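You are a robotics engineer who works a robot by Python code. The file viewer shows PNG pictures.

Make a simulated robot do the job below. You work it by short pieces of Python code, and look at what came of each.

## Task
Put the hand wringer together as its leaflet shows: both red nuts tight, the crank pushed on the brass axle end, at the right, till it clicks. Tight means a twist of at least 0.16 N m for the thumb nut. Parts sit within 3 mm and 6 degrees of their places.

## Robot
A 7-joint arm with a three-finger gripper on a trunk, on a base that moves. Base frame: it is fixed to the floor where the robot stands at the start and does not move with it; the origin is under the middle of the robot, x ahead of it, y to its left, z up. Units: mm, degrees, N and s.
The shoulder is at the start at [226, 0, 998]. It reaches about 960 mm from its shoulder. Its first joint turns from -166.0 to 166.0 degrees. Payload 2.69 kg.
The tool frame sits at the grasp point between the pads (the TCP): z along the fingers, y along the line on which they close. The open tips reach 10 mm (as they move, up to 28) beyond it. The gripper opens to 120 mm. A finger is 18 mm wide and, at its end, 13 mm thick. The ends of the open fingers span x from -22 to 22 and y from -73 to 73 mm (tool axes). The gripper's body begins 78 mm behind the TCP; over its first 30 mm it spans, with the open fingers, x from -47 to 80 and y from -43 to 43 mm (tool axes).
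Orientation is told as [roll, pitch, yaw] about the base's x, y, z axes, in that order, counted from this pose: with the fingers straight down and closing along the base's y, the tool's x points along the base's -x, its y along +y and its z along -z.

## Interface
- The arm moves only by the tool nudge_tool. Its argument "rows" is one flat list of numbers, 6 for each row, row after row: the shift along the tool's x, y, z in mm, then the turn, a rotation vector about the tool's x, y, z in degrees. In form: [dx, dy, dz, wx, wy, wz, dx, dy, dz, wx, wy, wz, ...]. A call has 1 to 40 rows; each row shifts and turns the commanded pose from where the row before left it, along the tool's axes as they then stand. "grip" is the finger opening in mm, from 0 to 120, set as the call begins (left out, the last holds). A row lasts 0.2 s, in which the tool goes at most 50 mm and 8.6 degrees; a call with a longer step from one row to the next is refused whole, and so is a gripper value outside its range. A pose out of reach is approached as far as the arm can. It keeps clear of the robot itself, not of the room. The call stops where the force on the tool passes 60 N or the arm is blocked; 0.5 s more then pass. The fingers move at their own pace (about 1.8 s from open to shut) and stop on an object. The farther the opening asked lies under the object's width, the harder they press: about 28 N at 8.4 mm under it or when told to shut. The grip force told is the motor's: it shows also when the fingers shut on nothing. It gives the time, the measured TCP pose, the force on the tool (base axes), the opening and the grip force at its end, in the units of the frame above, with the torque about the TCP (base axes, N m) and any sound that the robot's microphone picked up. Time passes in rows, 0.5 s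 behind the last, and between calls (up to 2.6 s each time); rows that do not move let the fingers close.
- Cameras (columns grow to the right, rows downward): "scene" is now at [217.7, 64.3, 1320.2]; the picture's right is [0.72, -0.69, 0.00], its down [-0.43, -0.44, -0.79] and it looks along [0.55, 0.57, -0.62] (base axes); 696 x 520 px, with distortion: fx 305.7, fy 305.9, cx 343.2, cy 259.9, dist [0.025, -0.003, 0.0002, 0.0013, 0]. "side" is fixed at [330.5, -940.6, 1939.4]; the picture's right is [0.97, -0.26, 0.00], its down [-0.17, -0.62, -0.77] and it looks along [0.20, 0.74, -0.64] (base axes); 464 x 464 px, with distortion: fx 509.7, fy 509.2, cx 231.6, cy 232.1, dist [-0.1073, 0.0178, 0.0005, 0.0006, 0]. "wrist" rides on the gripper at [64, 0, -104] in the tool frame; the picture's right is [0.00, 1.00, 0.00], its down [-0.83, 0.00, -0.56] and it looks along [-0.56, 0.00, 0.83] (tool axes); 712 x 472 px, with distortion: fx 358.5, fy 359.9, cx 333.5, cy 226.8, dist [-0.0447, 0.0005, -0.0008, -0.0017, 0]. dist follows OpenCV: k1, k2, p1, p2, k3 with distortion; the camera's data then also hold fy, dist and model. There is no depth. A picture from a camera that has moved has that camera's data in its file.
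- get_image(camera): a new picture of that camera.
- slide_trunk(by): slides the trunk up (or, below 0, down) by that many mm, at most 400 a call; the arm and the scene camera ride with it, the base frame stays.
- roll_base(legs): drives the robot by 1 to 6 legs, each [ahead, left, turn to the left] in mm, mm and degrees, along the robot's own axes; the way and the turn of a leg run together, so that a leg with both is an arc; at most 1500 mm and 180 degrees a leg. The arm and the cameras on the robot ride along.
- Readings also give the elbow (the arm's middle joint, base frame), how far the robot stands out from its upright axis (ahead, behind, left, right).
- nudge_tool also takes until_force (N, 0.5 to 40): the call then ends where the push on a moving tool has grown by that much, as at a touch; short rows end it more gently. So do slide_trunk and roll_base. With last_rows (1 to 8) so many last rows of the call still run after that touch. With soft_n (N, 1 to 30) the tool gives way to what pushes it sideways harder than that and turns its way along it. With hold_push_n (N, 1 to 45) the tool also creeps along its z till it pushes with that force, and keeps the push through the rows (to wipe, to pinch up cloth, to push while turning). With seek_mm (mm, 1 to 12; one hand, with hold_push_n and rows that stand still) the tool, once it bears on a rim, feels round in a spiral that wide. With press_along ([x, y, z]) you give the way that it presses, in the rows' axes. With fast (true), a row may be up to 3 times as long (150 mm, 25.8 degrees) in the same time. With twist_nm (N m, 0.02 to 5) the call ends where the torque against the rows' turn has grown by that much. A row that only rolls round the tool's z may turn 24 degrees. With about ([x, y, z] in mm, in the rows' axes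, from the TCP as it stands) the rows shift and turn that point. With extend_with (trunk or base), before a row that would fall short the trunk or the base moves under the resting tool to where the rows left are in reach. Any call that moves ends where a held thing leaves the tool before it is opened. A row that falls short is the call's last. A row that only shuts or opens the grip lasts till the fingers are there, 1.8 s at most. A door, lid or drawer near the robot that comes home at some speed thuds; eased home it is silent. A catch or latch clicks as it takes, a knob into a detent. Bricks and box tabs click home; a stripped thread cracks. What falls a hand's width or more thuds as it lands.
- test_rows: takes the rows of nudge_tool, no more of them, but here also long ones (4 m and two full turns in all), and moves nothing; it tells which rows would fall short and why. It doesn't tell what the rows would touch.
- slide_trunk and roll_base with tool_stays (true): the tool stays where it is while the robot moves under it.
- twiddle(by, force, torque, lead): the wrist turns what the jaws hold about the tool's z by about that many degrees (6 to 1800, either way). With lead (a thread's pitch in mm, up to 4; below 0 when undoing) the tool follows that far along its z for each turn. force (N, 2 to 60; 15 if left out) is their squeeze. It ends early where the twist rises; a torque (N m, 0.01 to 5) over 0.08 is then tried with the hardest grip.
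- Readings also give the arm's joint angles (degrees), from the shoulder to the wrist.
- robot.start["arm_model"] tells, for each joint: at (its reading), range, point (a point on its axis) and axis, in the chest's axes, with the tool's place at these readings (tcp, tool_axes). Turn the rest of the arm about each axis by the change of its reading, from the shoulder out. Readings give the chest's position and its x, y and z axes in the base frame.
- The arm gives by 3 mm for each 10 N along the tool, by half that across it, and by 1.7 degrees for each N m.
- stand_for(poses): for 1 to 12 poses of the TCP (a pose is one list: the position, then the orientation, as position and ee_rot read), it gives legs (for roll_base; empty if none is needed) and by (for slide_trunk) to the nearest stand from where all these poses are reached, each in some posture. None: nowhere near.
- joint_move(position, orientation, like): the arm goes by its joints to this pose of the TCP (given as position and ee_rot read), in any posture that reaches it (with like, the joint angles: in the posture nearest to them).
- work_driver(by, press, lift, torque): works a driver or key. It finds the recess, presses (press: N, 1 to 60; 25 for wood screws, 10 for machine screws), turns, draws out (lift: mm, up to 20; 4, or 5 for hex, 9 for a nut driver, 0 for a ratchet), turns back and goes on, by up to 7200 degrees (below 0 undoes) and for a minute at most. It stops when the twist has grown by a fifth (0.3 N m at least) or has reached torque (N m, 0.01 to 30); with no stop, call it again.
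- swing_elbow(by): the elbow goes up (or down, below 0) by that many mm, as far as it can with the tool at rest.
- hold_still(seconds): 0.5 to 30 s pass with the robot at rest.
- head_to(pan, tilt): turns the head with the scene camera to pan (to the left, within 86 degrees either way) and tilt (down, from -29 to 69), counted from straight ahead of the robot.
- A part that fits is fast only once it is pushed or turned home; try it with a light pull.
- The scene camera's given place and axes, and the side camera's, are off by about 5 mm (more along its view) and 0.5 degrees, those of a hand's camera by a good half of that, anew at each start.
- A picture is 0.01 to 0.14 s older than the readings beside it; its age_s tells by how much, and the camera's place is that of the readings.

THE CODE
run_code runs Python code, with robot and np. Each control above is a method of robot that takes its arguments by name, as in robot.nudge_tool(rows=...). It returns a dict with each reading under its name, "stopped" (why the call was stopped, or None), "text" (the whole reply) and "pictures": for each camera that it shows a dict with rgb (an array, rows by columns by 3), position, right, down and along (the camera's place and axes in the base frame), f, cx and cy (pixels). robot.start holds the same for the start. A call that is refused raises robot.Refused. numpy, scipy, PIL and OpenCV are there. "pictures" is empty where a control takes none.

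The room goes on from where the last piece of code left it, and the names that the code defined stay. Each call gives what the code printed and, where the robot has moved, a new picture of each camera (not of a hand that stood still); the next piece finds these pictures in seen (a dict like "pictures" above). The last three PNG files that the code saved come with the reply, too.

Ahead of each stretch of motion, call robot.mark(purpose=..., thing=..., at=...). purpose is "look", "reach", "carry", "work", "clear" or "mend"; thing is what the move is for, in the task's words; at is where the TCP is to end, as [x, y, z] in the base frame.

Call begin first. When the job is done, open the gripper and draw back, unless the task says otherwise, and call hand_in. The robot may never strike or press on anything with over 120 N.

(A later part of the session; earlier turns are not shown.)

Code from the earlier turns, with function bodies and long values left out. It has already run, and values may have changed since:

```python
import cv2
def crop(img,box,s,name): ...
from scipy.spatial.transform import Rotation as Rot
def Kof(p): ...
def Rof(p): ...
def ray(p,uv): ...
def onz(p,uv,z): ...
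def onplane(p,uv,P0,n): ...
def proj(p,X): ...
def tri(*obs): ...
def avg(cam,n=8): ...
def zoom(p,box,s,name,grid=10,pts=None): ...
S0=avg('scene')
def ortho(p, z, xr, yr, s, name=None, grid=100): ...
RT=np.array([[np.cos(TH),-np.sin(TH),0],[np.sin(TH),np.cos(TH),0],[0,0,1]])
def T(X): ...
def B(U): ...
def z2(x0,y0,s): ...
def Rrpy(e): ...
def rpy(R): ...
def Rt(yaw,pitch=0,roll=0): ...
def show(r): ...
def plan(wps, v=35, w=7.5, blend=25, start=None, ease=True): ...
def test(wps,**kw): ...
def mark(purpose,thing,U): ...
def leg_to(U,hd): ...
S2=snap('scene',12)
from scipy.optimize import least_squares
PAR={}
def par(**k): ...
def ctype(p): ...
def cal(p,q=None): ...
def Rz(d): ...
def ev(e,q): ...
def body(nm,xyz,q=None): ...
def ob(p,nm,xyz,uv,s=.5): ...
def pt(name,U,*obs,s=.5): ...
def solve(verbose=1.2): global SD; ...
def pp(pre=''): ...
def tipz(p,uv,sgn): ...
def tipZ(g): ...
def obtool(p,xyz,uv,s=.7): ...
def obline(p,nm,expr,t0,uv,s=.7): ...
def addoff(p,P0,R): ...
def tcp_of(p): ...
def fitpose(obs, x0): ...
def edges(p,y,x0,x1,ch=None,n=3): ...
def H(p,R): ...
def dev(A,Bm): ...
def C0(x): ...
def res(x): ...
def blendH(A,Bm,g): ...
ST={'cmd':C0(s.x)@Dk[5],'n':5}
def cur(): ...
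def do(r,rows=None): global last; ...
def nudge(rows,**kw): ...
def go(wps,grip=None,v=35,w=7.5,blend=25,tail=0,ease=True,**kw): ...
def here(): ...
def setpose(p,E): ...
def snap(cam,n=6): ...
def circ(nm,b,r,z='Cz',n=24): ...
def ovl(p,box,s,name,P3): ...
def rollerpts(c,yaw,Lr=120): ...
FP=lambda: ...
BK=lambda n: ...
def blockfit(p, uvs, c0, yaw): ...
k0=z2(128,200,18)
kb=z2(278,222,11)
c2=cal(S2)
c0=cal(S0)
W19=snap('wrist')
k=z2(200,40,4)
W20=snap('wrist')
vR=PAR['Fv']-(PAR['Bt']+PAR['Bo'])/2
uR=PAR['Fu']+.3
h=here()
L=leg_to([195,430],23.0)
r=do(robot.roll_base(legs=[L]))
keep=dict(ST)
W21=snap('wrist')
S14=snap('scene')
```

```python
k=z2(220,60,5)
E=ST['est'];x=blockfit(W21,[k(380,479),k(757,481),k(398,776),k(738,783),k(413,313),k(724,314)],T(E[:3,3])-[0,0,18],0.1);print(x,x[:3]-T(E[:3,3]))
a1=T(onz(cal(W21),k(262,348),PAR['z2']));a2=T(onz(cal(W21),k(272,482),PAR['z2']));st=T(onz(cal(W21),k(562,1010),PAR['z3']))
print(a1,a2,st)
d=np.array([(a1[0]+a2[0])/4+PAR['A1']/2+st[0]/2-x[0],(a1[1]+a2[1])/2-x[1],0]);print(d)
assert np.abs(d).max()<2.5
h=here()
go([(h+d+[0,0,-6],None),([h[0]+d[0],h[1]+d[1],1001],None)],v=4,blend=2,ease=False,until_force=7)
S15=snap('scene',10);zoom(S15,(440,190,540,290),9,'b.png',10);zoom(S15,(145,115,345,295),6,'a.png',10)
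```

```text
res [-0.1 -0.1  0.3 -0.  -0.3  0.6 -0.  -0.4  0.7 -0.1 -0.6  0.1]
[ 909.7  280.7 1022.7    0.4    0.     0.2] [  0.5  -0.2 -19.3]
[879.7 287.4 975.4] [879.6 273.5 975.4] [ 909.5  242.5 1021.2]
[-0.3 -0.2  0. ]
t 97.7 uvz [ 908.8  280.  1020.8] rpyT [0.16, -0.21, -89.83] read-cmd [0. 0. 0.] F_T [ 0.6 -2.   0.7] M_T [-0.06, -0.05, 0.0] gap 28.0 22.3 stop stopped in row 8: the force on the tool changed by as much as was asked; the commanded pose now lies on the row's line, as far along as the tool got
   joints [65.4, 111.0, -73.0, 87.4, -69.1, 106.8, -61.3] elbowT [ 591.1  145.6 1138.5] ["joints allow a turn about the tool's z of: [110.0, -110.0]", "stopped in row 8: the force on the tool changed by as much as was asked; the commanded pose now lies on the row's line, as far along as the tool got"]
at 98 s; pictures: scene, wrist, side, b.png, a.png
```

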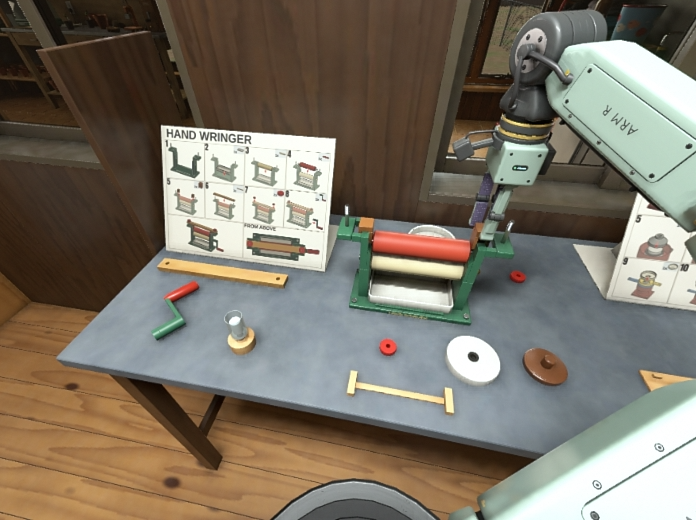

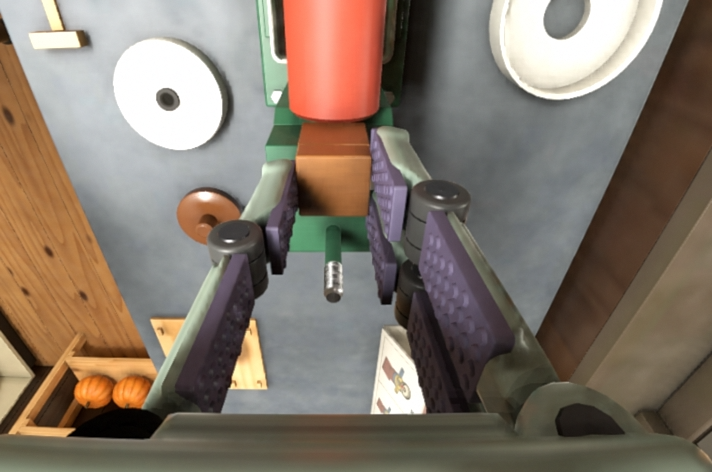

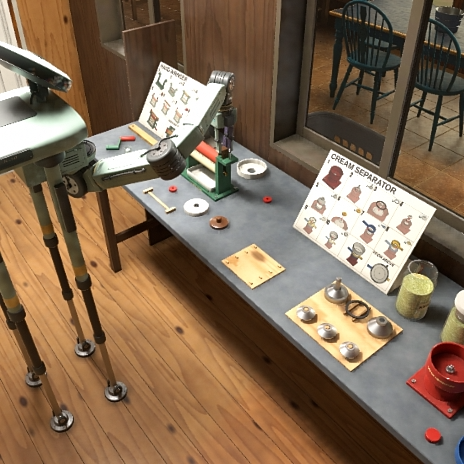

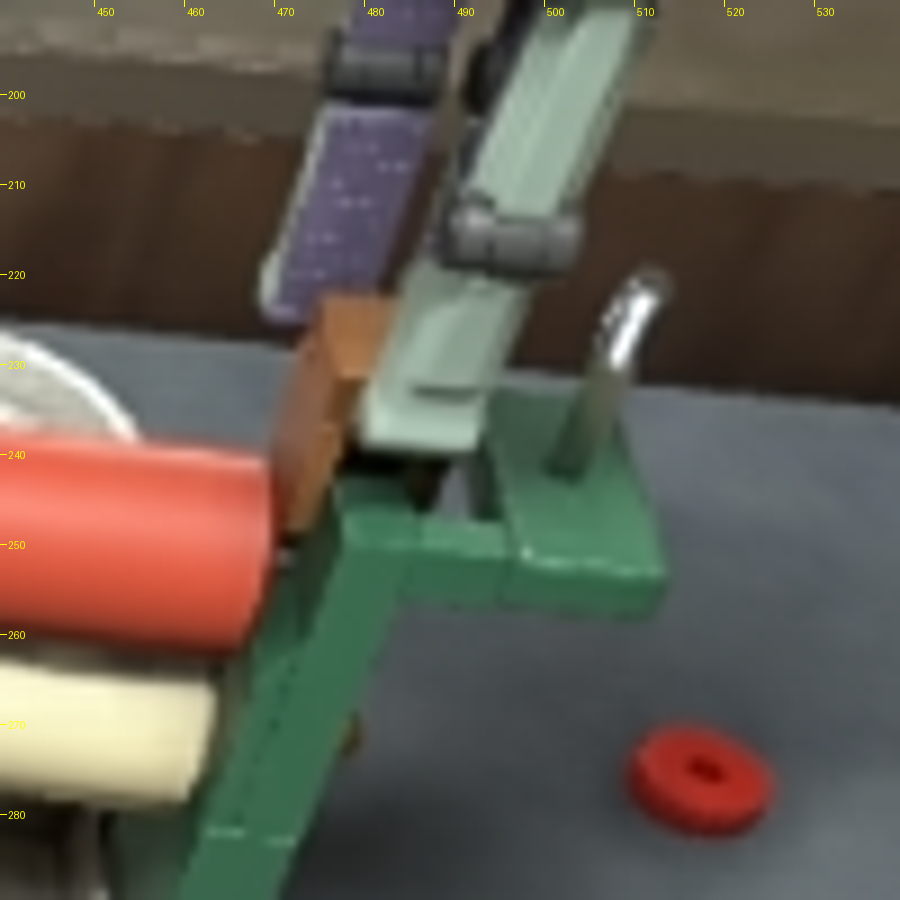

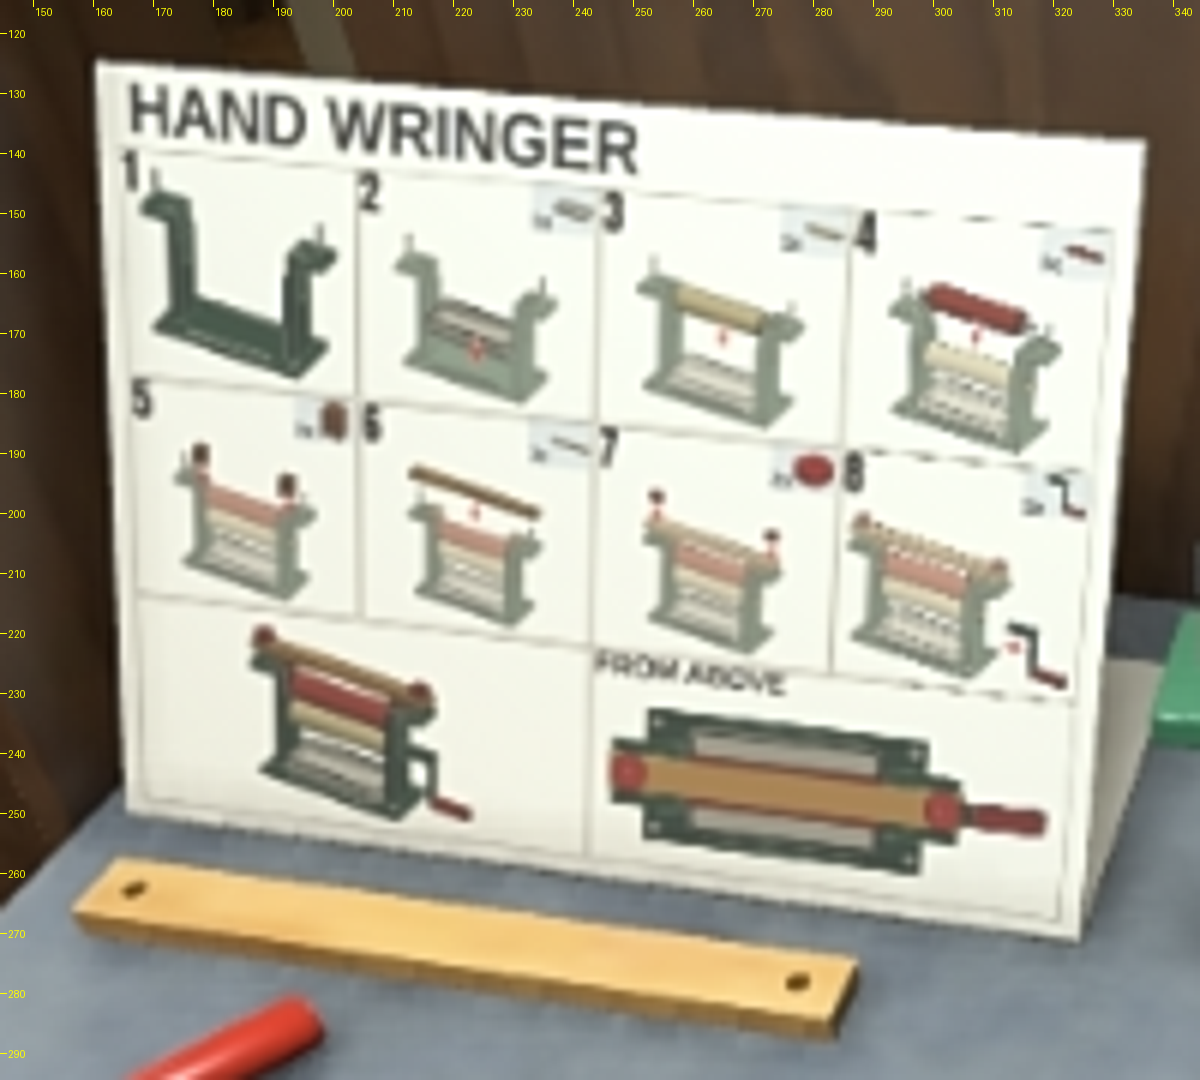

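```python
W22=snap('wrist')
zc=PAR['zs']+5.5+44
for p,rows in((W21,(100,116)),(W22,(110,128))):
    g=p['rgb'][rows[0]:rows[1],312:318].astype(float).mean(1);print([(rows[0]+i,*x.astype(int).tolist()) for i,x in enumerate(g)])
print(zc,T(onz(cal(W21),(332,110),zc+20)),T(onz(cal(W21),(332,106.5),zc+22)))
zoom(W22,(260,80,410,180),8,'a.png',10)
```

```text
[(100, 254, 137, 111), (101, 254, 136, 111), (102, 254, 136, 110), (103, 254, 136, 111), (104, 254, 137, 111), (105, 249, 131, 107), (106, 209, 94, 71), (107, 174, 69, 48), (108, 154, 72, 51), (109, 117, 73, 52), (110, 77, 71, 50), (111, 58, 75, 53), (112, 52, 77, 56), (113, 47, 71, 50), (114, 38, 58, 39), (115, 37, 54, 37)]
[(110, 251, 133, 109), (111, 251, 132, 108), (112, 251, 131, 107), (113, 251, 131, 107), (114, 250, 130, 106), (115, 250, 129, 105), (116, 249, 128, 104), (117, 243, 125, 103), (118, 203, 94, 74), (119, 153, 59, 40), (120, 132, 57, 37), (121, 126, 68, 46), (122, 116, 68, 42), (123, 114, 63, 35), (124, 120, 62, 34), (125, 126, 62, 33), (126, 132, 65, 35), (127, 138, 68, 37)]
944.1756757899457 [909.  293.8 964.2] [909.  296.1 966.2]
at 98 s; pictures: a.png
```

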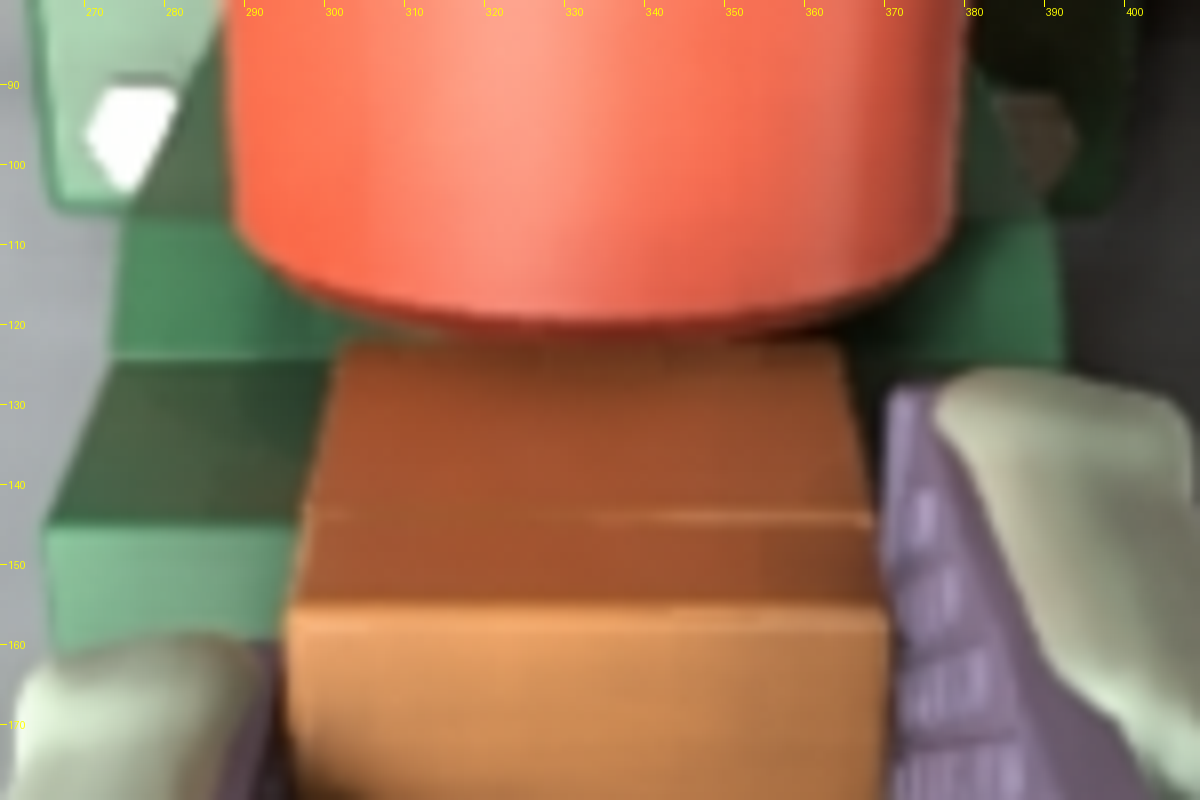

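```python
mark('mend','bearing block (right)',[uR,vR-.6,1007])
h=here()
go([(h+[0,-.9,0],None),([h[0],h[1]-.9,1002],None)],v=3,blend=0.1,ease=False,until_force=10)
S15=snap('scene',10);zoom(S15,(440,190,540,290),9,'b.png',10)
```

```text
t 99.0 uvz [ 909.6  279.6 1018.8] rpyT [0.44, -0.27, -89.92] read-cmd [0. 0. 0.] F_T [ 0.2 -1.3 -2.4] M_T [-0.07, -0.01, 0.02] gap 28.0 22.3 stop stopped in row 4: the force on the tool changed by as much as was asked; the commanded pose now lies on the row's line, as far along as the tool got
   joints [65.7, 110.9, -72.9, 87.9, -69.3, 106.4, -61.2] elbowT [ 591.6  144.  1140.4] ["joints allow a turn about the tool's z of: [110.0, -110.0]", "stopped in row 4: the force on the tool changed by as much as was asked; the commanded pose now lies on the row's line, as far along as the tool got"]
at 99 s; pictures: scene, wrist, side, b.png
```

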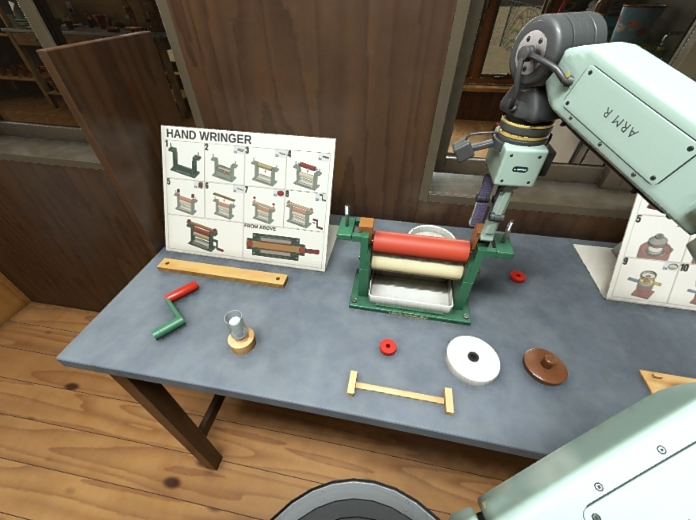

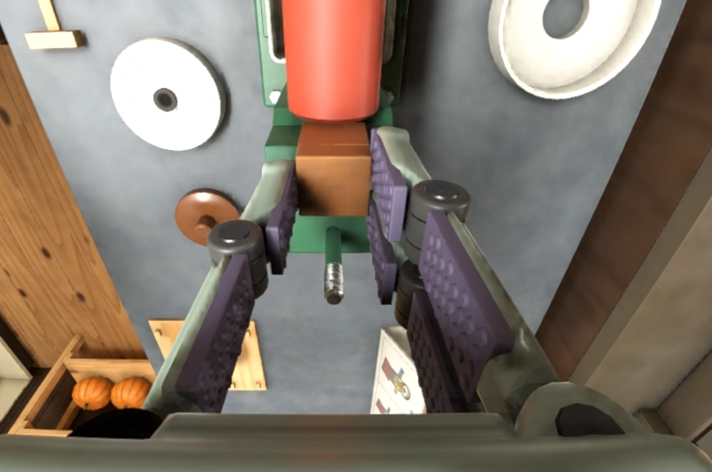

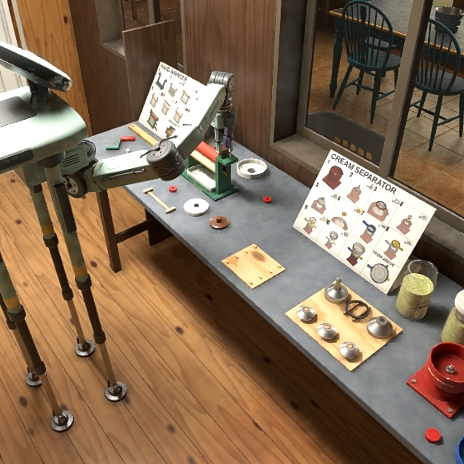

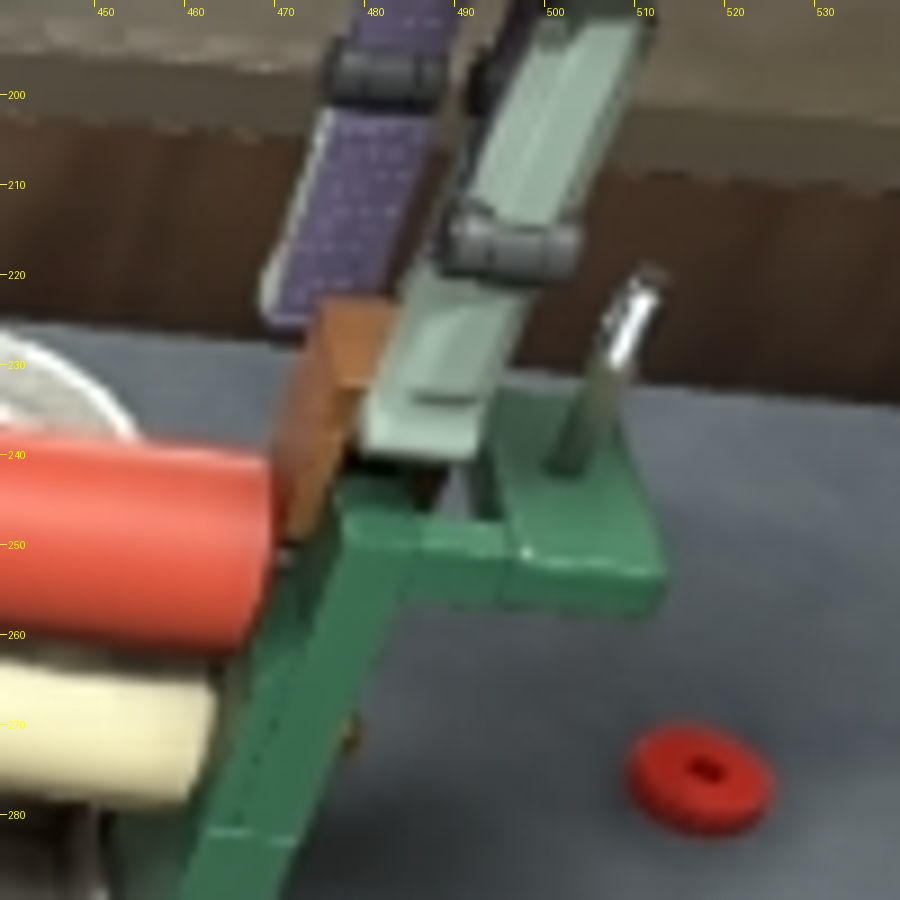

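```python
W23=snap('wrist',10)
zoom(W23,(260,80,410,180),8,'a.png',10)
def vedges(p,x,y0,y1,ch=None,n=5,thr=.2):
    q={'rgb':p['rgb'].transpose(1,0,2)};im=q['rgb'][x-n//2:x+n//2+1,y0:y1].astype(float).mean(0)
    g=im.mean(1) if ch is None else im@np.array(ch,float);d=np.diff(g);out=[]
    for i in range(1,len(d)-1):
        if abs(d[i])>=abs(d[i-1]) and abs(d[i])>abs(d[i+1]) and abs(d[i])>thr*np.abs(d).max():
            den=d[i-1]-2*d[i]+d[i+1];out.append((round(float(y0+i+.5+(.5*(d[i-1]-d[i+1])/den if den else 0)),1),int(d[i])))
    return out
for p in (W21,W22,W23):
    print('post',vedges(p,283,90,160,(0,1,0)),'roller',vedges(p,333,100,130,(1,0,0)),'cheek',vedges(p,305,112,130,(1,0,0)),'top',vedges(p,333,148,225,(1,0,0)),'ear',vedges(p,310,222,262,(0,0,1)))
for p in (W21,W22,W23): print(T(p['tcp'][0]),rpy(RT.T@p['tcp'][1]))
```

```text
post [(92.6, -14), (94.3, -17), (97.6, 11), (113.3, -23), (129.6, 39), (155.4, -36)] roller [(107.0, -37), (109.8, 17), (111.9, -10), (118.2, -13), (121.8, 20)] cheek [(113.4, -11), (121.6, 38)] top [(155.3, 31), (158.7, -10), (215.3, -13)] ear [(227.4, -7), (229.7, 20)]
post [(93.6, -16), (107.3, 10), (124.6, -37), (145.5, 33)] roller [(119.5, -51)] cheek [(116.6, -45), (123.1, 13)] top [(155.4, 31), (158.7, -10), (215.5, -13)] ear [(249.3, -4), (251.7, 22)]
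post [(107.5, 11), (124.6, -31), (145.3, 32)] roller [(119.6, -42), (122.6, -15)] cheek [(116.9, -43), (123.4, 12)] top [(155.8, 39), (158.6, -15), (215.7, -15)] ear [(250.6, -6), (252.8, 24)]
[ 909.2  280.9 1042.1] [ -0.    0.1 -89.8]
[ 908.8  280.  1020.8] [  0.2  -0.2 -89.8]
[ 909.6  279.6 1018.8] [  0.4  -0.3 -89.9]
at 99 s; pictures: a.png
```

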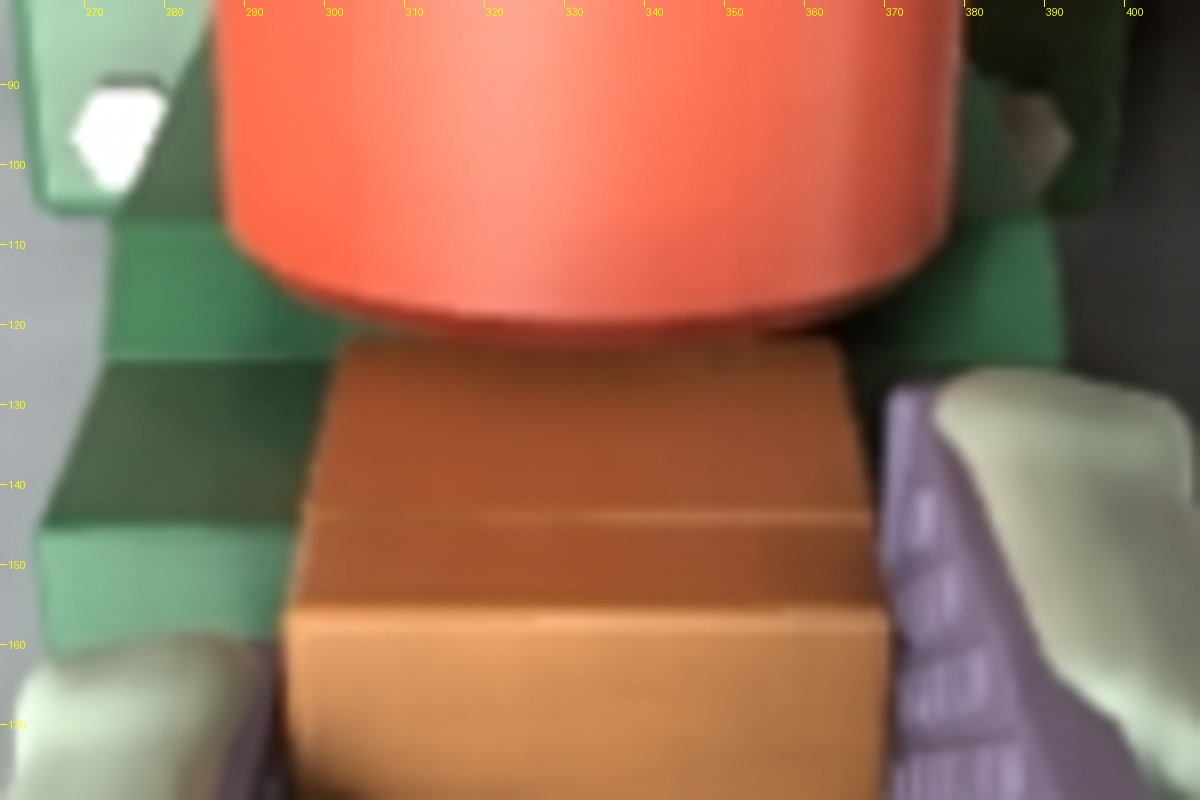

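```python
h=here()
go([(h+[-.3,-1.0,3.5],Rt(-89.8))],v=2,ease=False)
W24=snap('wrist',10)
p=W24
print('post',vedges(p,283,90,160,(0,1,0)),'roller',vedges(p,333,100,130,(1,0,0),thr=.1),'cheek',vedges(p,305,112,130,(1,0,0)),'top',vedges(p,333,148,225,(1,0,0)),'ear',vedges(p,310,222,262,(0,0,1)))
zoom(W24,(260,80,410,180),8,'a.png',10)
```

```text
t 99.8 uvz [ 909.2  279.3 1022.8] rpyT [-0.5, 0.08, -89.77] read-cmd [-0.1  0.4  0.3] F_T [-0.5  1.1 -1.7] M_T [-0.03, 0.04, 0.01] gap 28.0 23.1 stop None
   joints [64.9, 111.2, -73.0, 86.2, -68.6, 107.6, -61.8] elbowT [ 597.9  146.6 1141.7] ["joints allow a turn about the tool's z of: [240.0, -110.0]"]
post [(94.0, -14), (96.1, -14), (104.8, 10), (121.8, -21), (141.6, 32)] roller [(116.3, -49), (119.4, -19), (122.6, 12)] cheek [(113.0, -41), (116.0, -30), (121.7, 24)] top [(155.7, 40), (158.6, -13), (214.9, -12), (216.4, -11), (220.8, -9)] ear [(248.2, 18)]
at 100 s; pictures: scene, wrist, side, a.png
```

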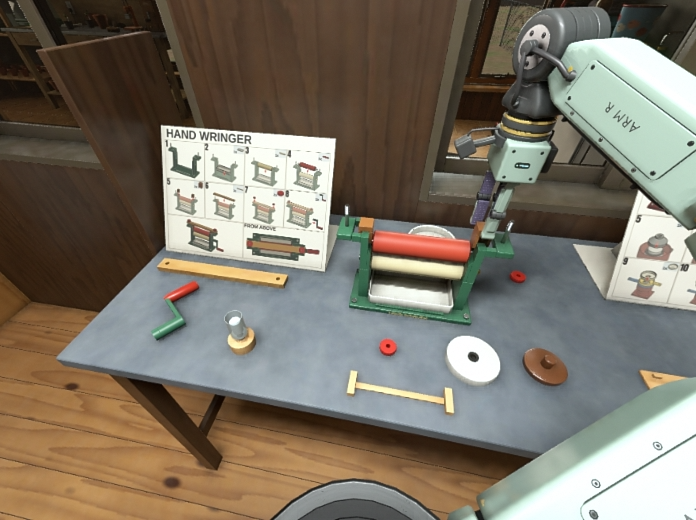

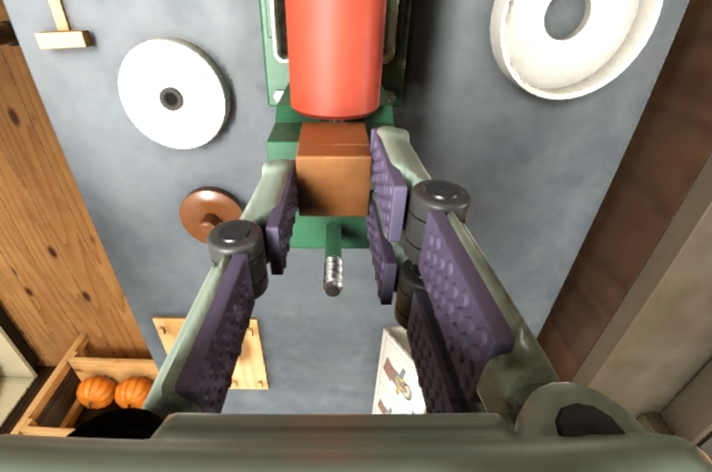

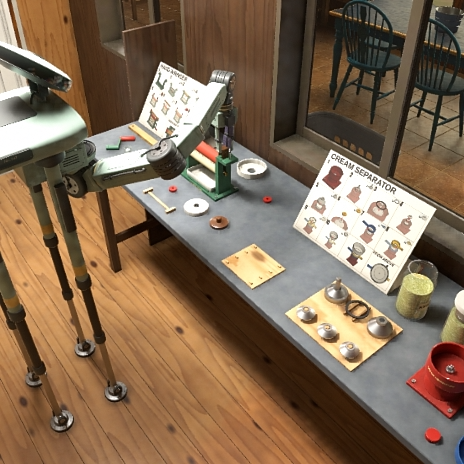

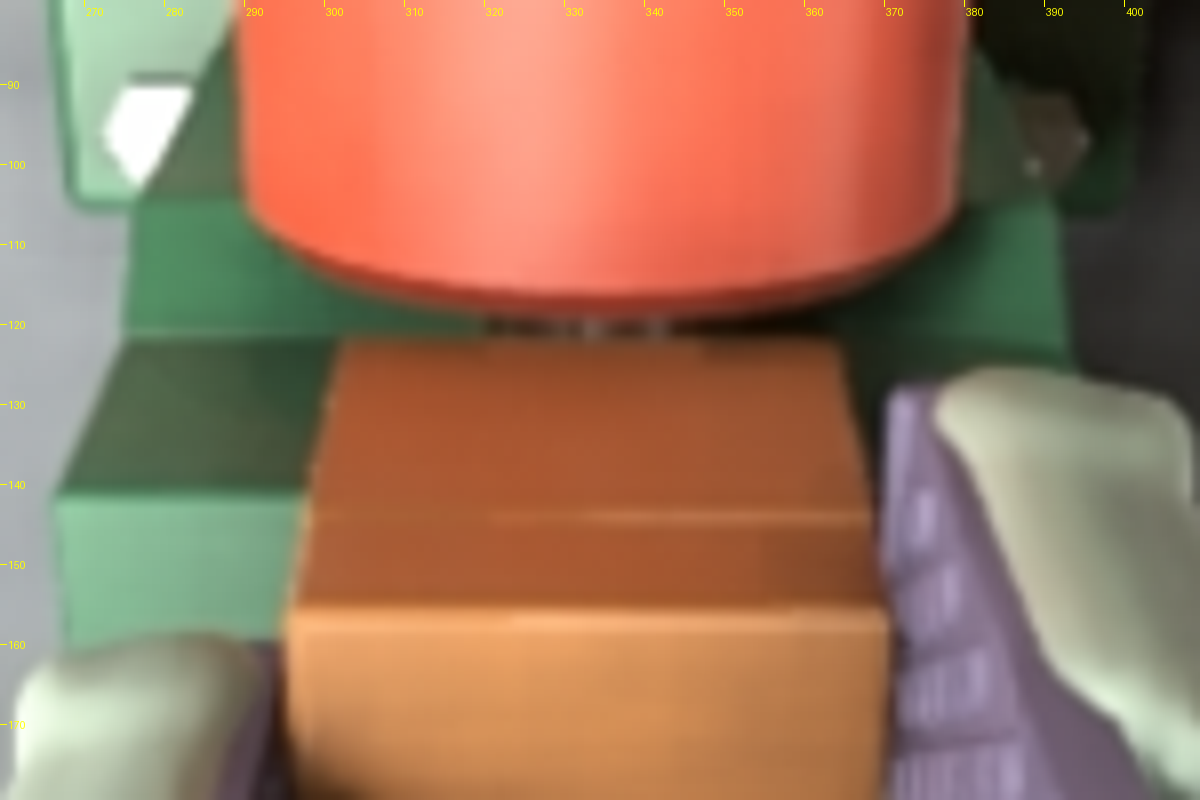

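```python
def track(pa,pb,uv,r=9,s=26):
    a=pa['rgb'].astype(np.float32);b=pb['rgb'].astype(np.float32);x,y=int(round(uv[0])),int(round(uv[1]))
    m=cv2.matchTemplate(b[max(0,y-s):y+s+1,x-s:x+s+1],a[y-r:y+r+1,x-r:x+r+1],cv2.TM_CCOEFF_NORMED);j,i=np.unravel_index(m.argmax(),m.shape)
    f=lambda l,c,r_:.5*(l-r_)/(l-2*c+r_)
    return np.array([x-s+i+r+f(*m[j,i-1:i+2]),max(0,y-s)+j+r+f(*m[j-1:j+2,i])])+(np.array(uv)-[x,y]),m.max()
ref=W22;c=cal(ref)
feats=[((168,98),822),((276,96),816),((264.5,145.5),PAR['z2']),((333.8,296),PAR['z3']),((552,20),803),((207,224),830),((38,40),812),((330,251),PAR['z2']),((295,115),955)]
X=[onz(c,uv,z) for uv,z in feats]
Ka,Kh=PAR['Ka']-.1,PAR['Kz']-PAR['zt']
for p in (W22,W23,W24):
    uv=[track(ref,p,f[0],r=7,s=18)[0] for f in feats]
    def cam(x):
        o=dict(c);o['position']=c['position']+B(x[:3]);o['right'],o['down'],o['along']=Rof(c)@Rot.from_rotvec(B(x[3:]),degrees=True).as_matrix().T;return o
    s=least_squares(lambda x:(proj(cam(x),X)-uv).ravel(),np.zeros(6),loss='soft_l1',f_scale=.3);o=cam(s.x)
    # the block in the camera's axes, from W21's fit
    c21=cal(W21);pts=[B(np.array([909.7,280.7,1022.7])+d) for d in([0,0,0],[0,Ka,-Kh],[0,0,-Kh])]
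    Y=[T(o['position']+Rof(o).T@(Rof(c21)@(q-c21['position']))) for q in pts]
    with np.printoptions(precision=2): print(s.x,np.abs(s.fun).max().round(1),'top',Y[0],'cheek edge',Y[1],'foot',Y[2])
print('post inner edge',T(X[2]),'stud',T(X[3]),'roller edge',T(onz(c,(333,122.4),964.1)),'chamfer top',T(onz(c,(333,118.6),966.1)))
```

```text
[ 0.04 -0.13 -0.11  0.02  0.02 -0.01] 0.2 top [ 909.37  279.66 1001.32] cheek edge [909.49 292.5  962.82] foot [909.48 279.48 962.89]
[-0.72 -0.54 -1.65  0.02 -0.33 -0.07] 0.5 top [909.29 279.24 999.78] cheek edge [909.66 292.07 961.29] foot [909.64 279.06 961.35]
[ 1.11 -2.16  3.15  0.5   0.48 -0.03] 1.0 top [ 909.41  278.66 1004.05] cheek edge [909.22 291.82 965.66] foot [909.21 278.8  965.62]
post inner edge [879.3 286.2 975.4] stud [ 909.9  240.9 1021.2] roller edge [909.3 293.  964.1] chamfer top [909.3 295.4 966.1]
at 100 s; pictures: none, as the robot has not moved
```

```python
h=here()
go([([h[0],h[1]-.2,1001.5],None)],v=3,ease=False,until_force=16)
W25=snap('wrist');S15=snap('scene',10);zoom(S15,(440,190,540,290),9,'b.png',10);zoom(W25,(260,80,410,180),8,'a.png',10)
```

```text
t 101.6 uvz [ 909.2  278.9 1006.9] rpyT [-0.35, 0.03, -89.79] read-cmd [-0.1  0.   5.4] F_T [-0.2 -0.   8.5] M_T [-0.07, -0.03, 0.0] gap 28.0 22.2 stop None
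   joints [65.5, 109.8, -73.9, 88.3, -69.7, 106.0, -61.1] elbowT [ 595.7  141.8 1132.6] ["joints allow a turn about the tool's z of: [120.0, -110.0]"]
at 102 s; pictures: scene, wrist, side, b.png, a.png
```

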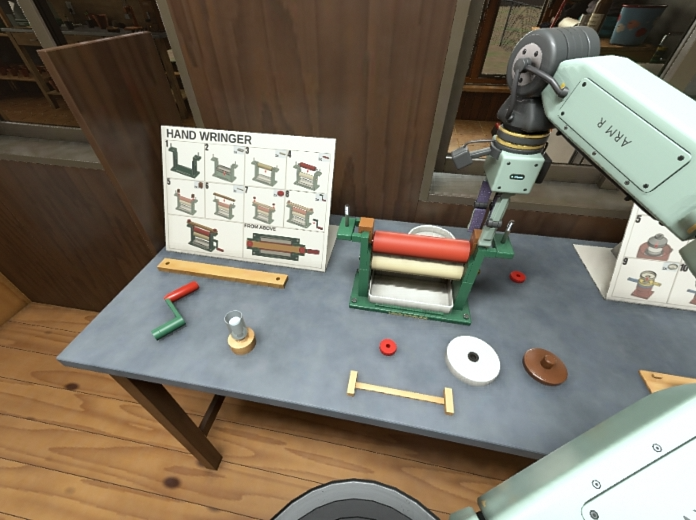

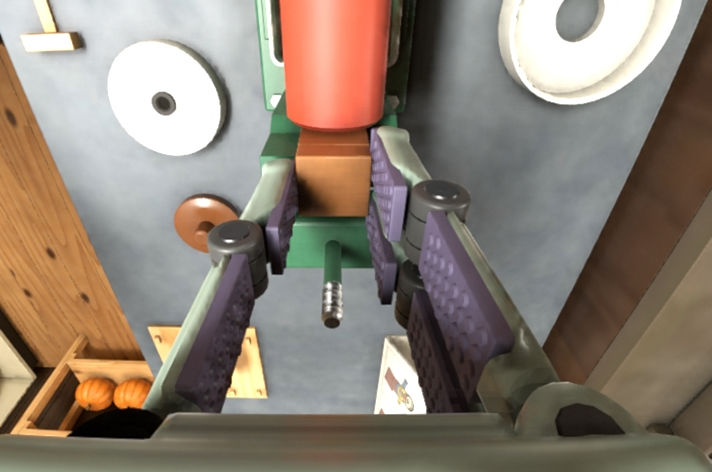

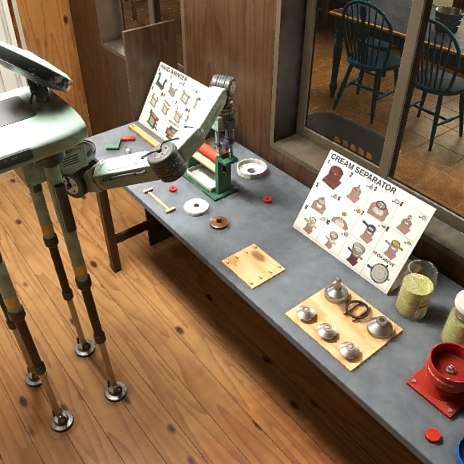

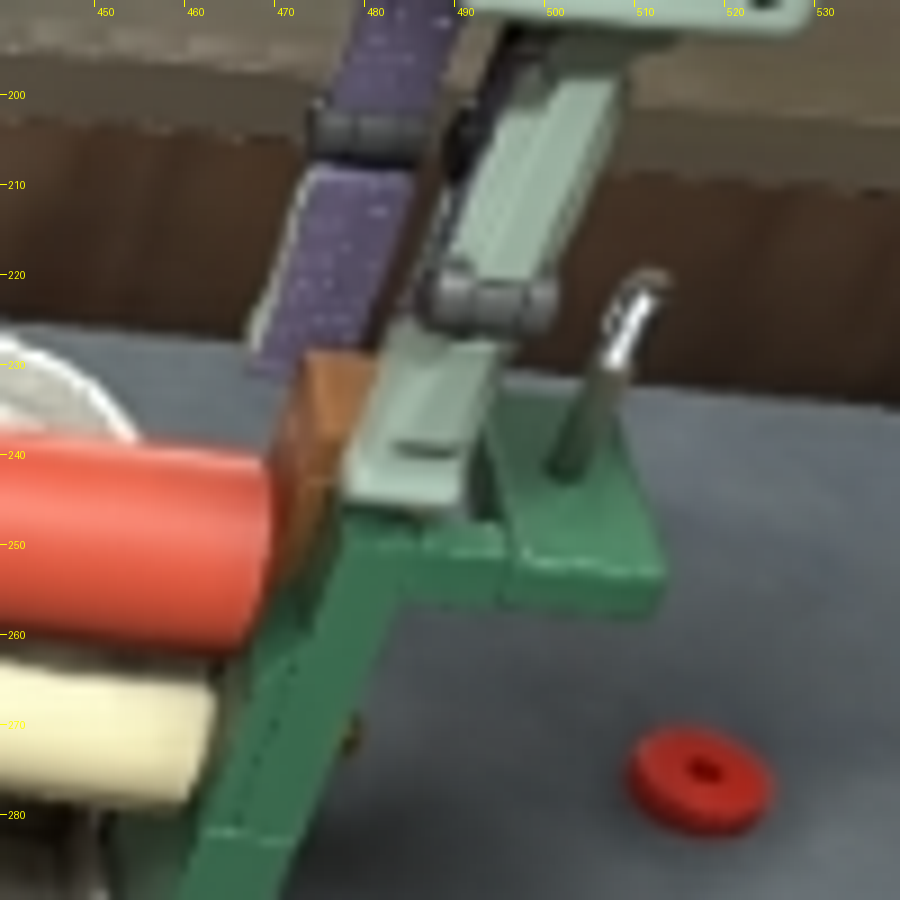

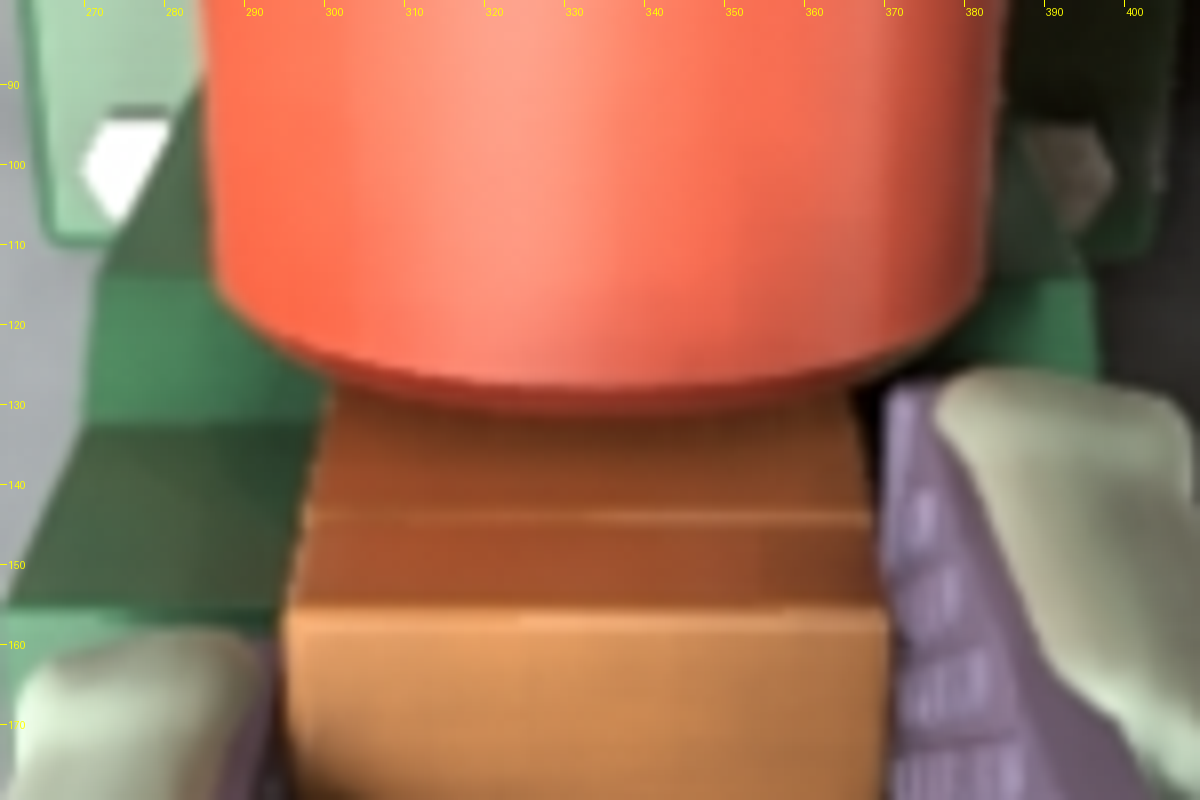

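```python
h=here();mark('clear','bearing block (right)',[h[0],h[1],1075])
go([(h+[0,0,5.2],None)],v=10,ease=False,grip=44,tail=1)
mark('reach','top bar',[896,822,831])
go([([h[0],h[1],1078],None),([895,600,1078],Rt(-90)),([896,822,985],None),([896,822,925],None)],grip=52,v=42,blend=35)
W26=snap('wrist');S16=snap('scene')
zoom(W26,(230,0,440,415),3,'a.png',20)
```

```text
t 102.2 uvz [ 908.7  278.9 1006.9] rpyT [-0.31, 0.35, -89.82] read-cmd [-0.5  0.   0.2] F_T [-0.1  0.4 -0.4] M_T [0.02, -0.02, 0.02] gap 43.6 0.0 stop None
   joints [65.6, 109.7, -73.7, 88.1, -69.4, 106.1, -61.2] elbowT [ 593.4  142.6 1137. ] ["joints allow a turn about the tool's z of: [110.0, -110.0]"]
t 106.4 uvz [895.4 822.3 925.7] rpyT [-0.07, 0.12, -89.91] read-cmd [-0.6  0.3  0.8] F_T [ 0.4  0.9 -0.3] M_T [0.04, 0.05, 0.0] gap 51.6 0.1 stop None
   joints [-3.4, 109.4, -92.4, 68.6, -70.9, 94.8, -17.2] elbowT [ 760.4  492.  1119. ] ["joints allow a turn about the tool's z of: [190.0, -150.0]"]
at 106 s; pictures: scene, wrist, side, a.png
```

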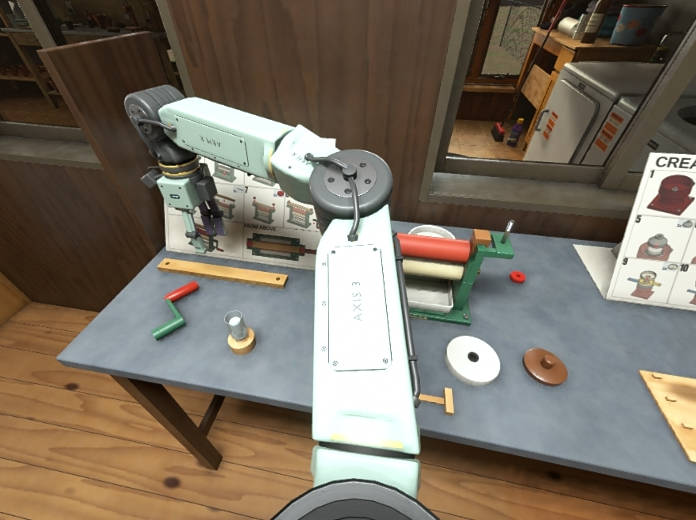

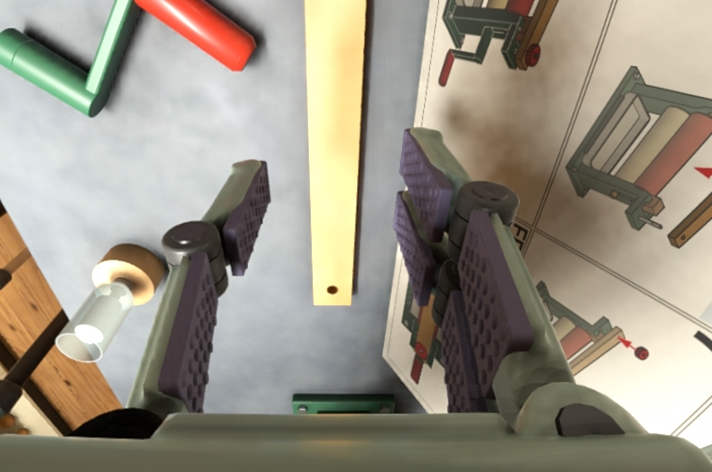

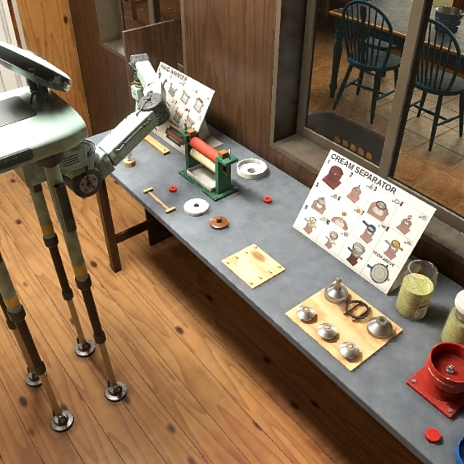

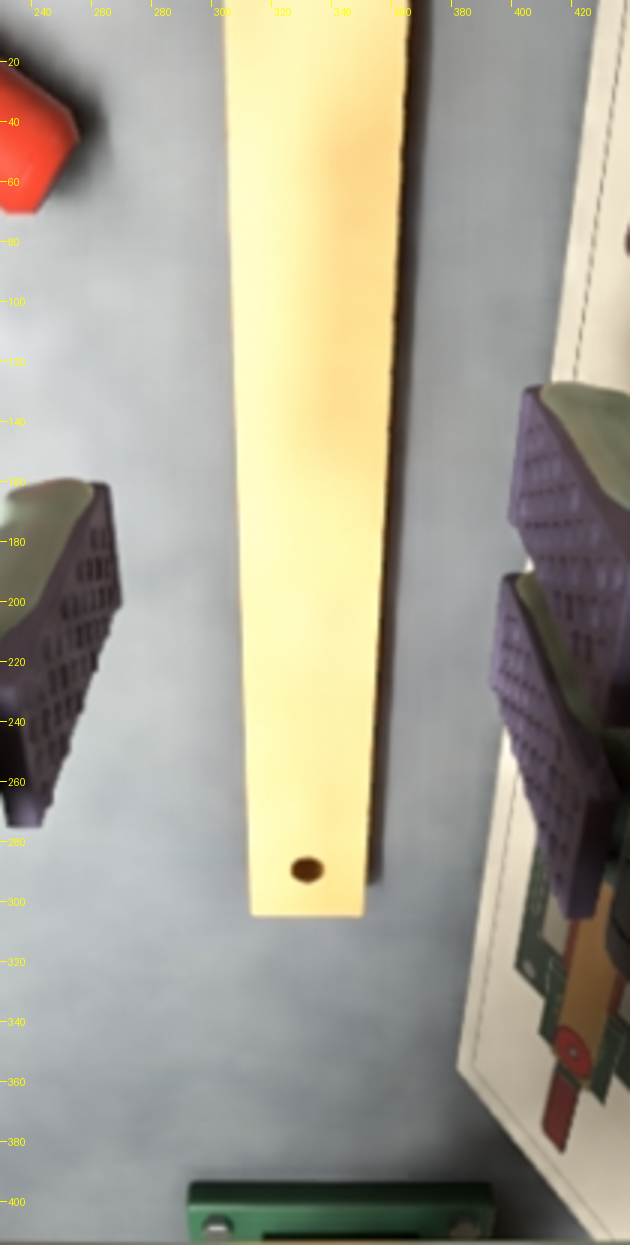

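```python
k=z2(230,0,3);ka=z2(145,115,6);kf=z2(300,150,5)
par(Pu=(896,20),Pv=(822,20),Py=(0,5),Pa=(17,3),Pb=(158,10),Pz=(812.5,3))
for p,xyz,uv,s_ in [(W26,'0,-Bs,Pz',k(307,870),.6),(W26,'-Pa,-Pb,Pz',k(250,916),.7),(W26,'Pa,-Pb,Pz',k(364,917),.7),(S2,'0,Bs,Pz',kb(157,124),.5),(S2,'0,-Bs,Pz',kb(878,629),.5),(S2,'Pa,-Pb,Pz',kb(990,637),.6),(S2,'-Pa,-Pb,Pz',kb(884,706),.6),(S15,'0,Bs,Pz',ka(135,889),.7),(S15,'0,-Bs,Pz',ka(798,982),.7)]: ob(p,'P',xyz,uv,s_)
e=edges(W26,8,295,380);print(e)
obline(W26,'P','-Pa,#,Pz',60,(304.2,8));obline(W26,'P','Pa,#,Pz',60,(365.3,8))
ob(W26,'F','-As,Bsc,z1+2',k(217,1227),1.2);ob(W26,'F','As,Bsc,z1+2',k(464,1229),1.5)
for xyz,uv in [('0,Bs,z2',kf(236,378)),('0,-Bs,z2',kf(1016,463)),('0,Bs,z3',kf(235,275)),('0,-Bs,z3',kf(1061,356)),('-As,Bsc,z1+2',kf(272,749)),('-As,-Bsc,z1+2',kf(832,831)),('-A1,-Bi,zs',kf(813,662)),('-A1,-Bo,zs',kf(864,667))]: ob(S14,'F',xyz,uv,.7)
solve(7);pp('P');pp('F');pp('z');pp('Bs')
go([([PAR['Pu'],PAR['Pv'],880],Rt(-90+PAR['Py'])),([PAR['Pu'],PAR['Pv'],832],None)],v=28,blend=10)
nudge([0]*6,grip=25)
W27=snap('wrist');zoom(W27,(230,0,440,415),3,'a.png',20,proj(cal(W27),B([body('P',x) for x in ['0,-Bs,Pz','-Pa,-Pb,Pz','Pa,-Pb,Pz','Pa,50,Pz','-Pa,50,Pz']])))
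```

```text
[(np.float64(304.4), 30), (np.float64(365.5), -88), (np.float64(373.6), 29)]
rms 0.78
Pu 896.19(0.3), Pv 820.54(0.7), Py -0.19(0.1), Pa 16.08(0.2), Pb 158.44(0.8), Pz 813.83(1.2)
Fu 908.94(0.3), Fv 382.21(0.3), Fy 0.15(0.1)
z1 814.62(1.2), z2 975.38(1.1), z3 1021.20(1.2), zs 894.61(1.2), zt 800.55(1.2)
Bs 140.31(0.3), Bsc 115.00(0.3)
t 107.8 uvz [895.8 820.5 832.2] rpyT [-0.07, 0.03, -90.31] read-cmd [-0.4 -0.   0.3] F_T [0.1 0.7 0.2] M_T [-0.01, -0.02, 0.01] gap 51.6 0.1 stop None
   joints [-1.7, 102.9, -96.8, 74.3, -75.7, 87.1, -14.2] elbowT [ 770.2  479.3 1078.9] ["joints allow a turn about the tool's z of: [190.0, -150.0]"]
t 109.0 uvz [896.  820.9 832.3] rpyT [-0.09, 0.03, -90.24] read-cmd [-0.2  0.7  0.5] F_T [-0.4  0.1  0. ] M_T [-0.01, 0.0, 0.01] gap 32.1 21.7 stop None
   joints [-1.8, 102.9, -96.8, 74.2, -75.6, 87.1, -14.3] elbowT [ 770.2  479.3 1078.9] ['mean force: [-0.1, -0.06, 0.04]', "joints allow a turn about the tool's z of: [190.0, -150.0]"]
at 109 s; pictures: scene, wrist, side, a.png
```

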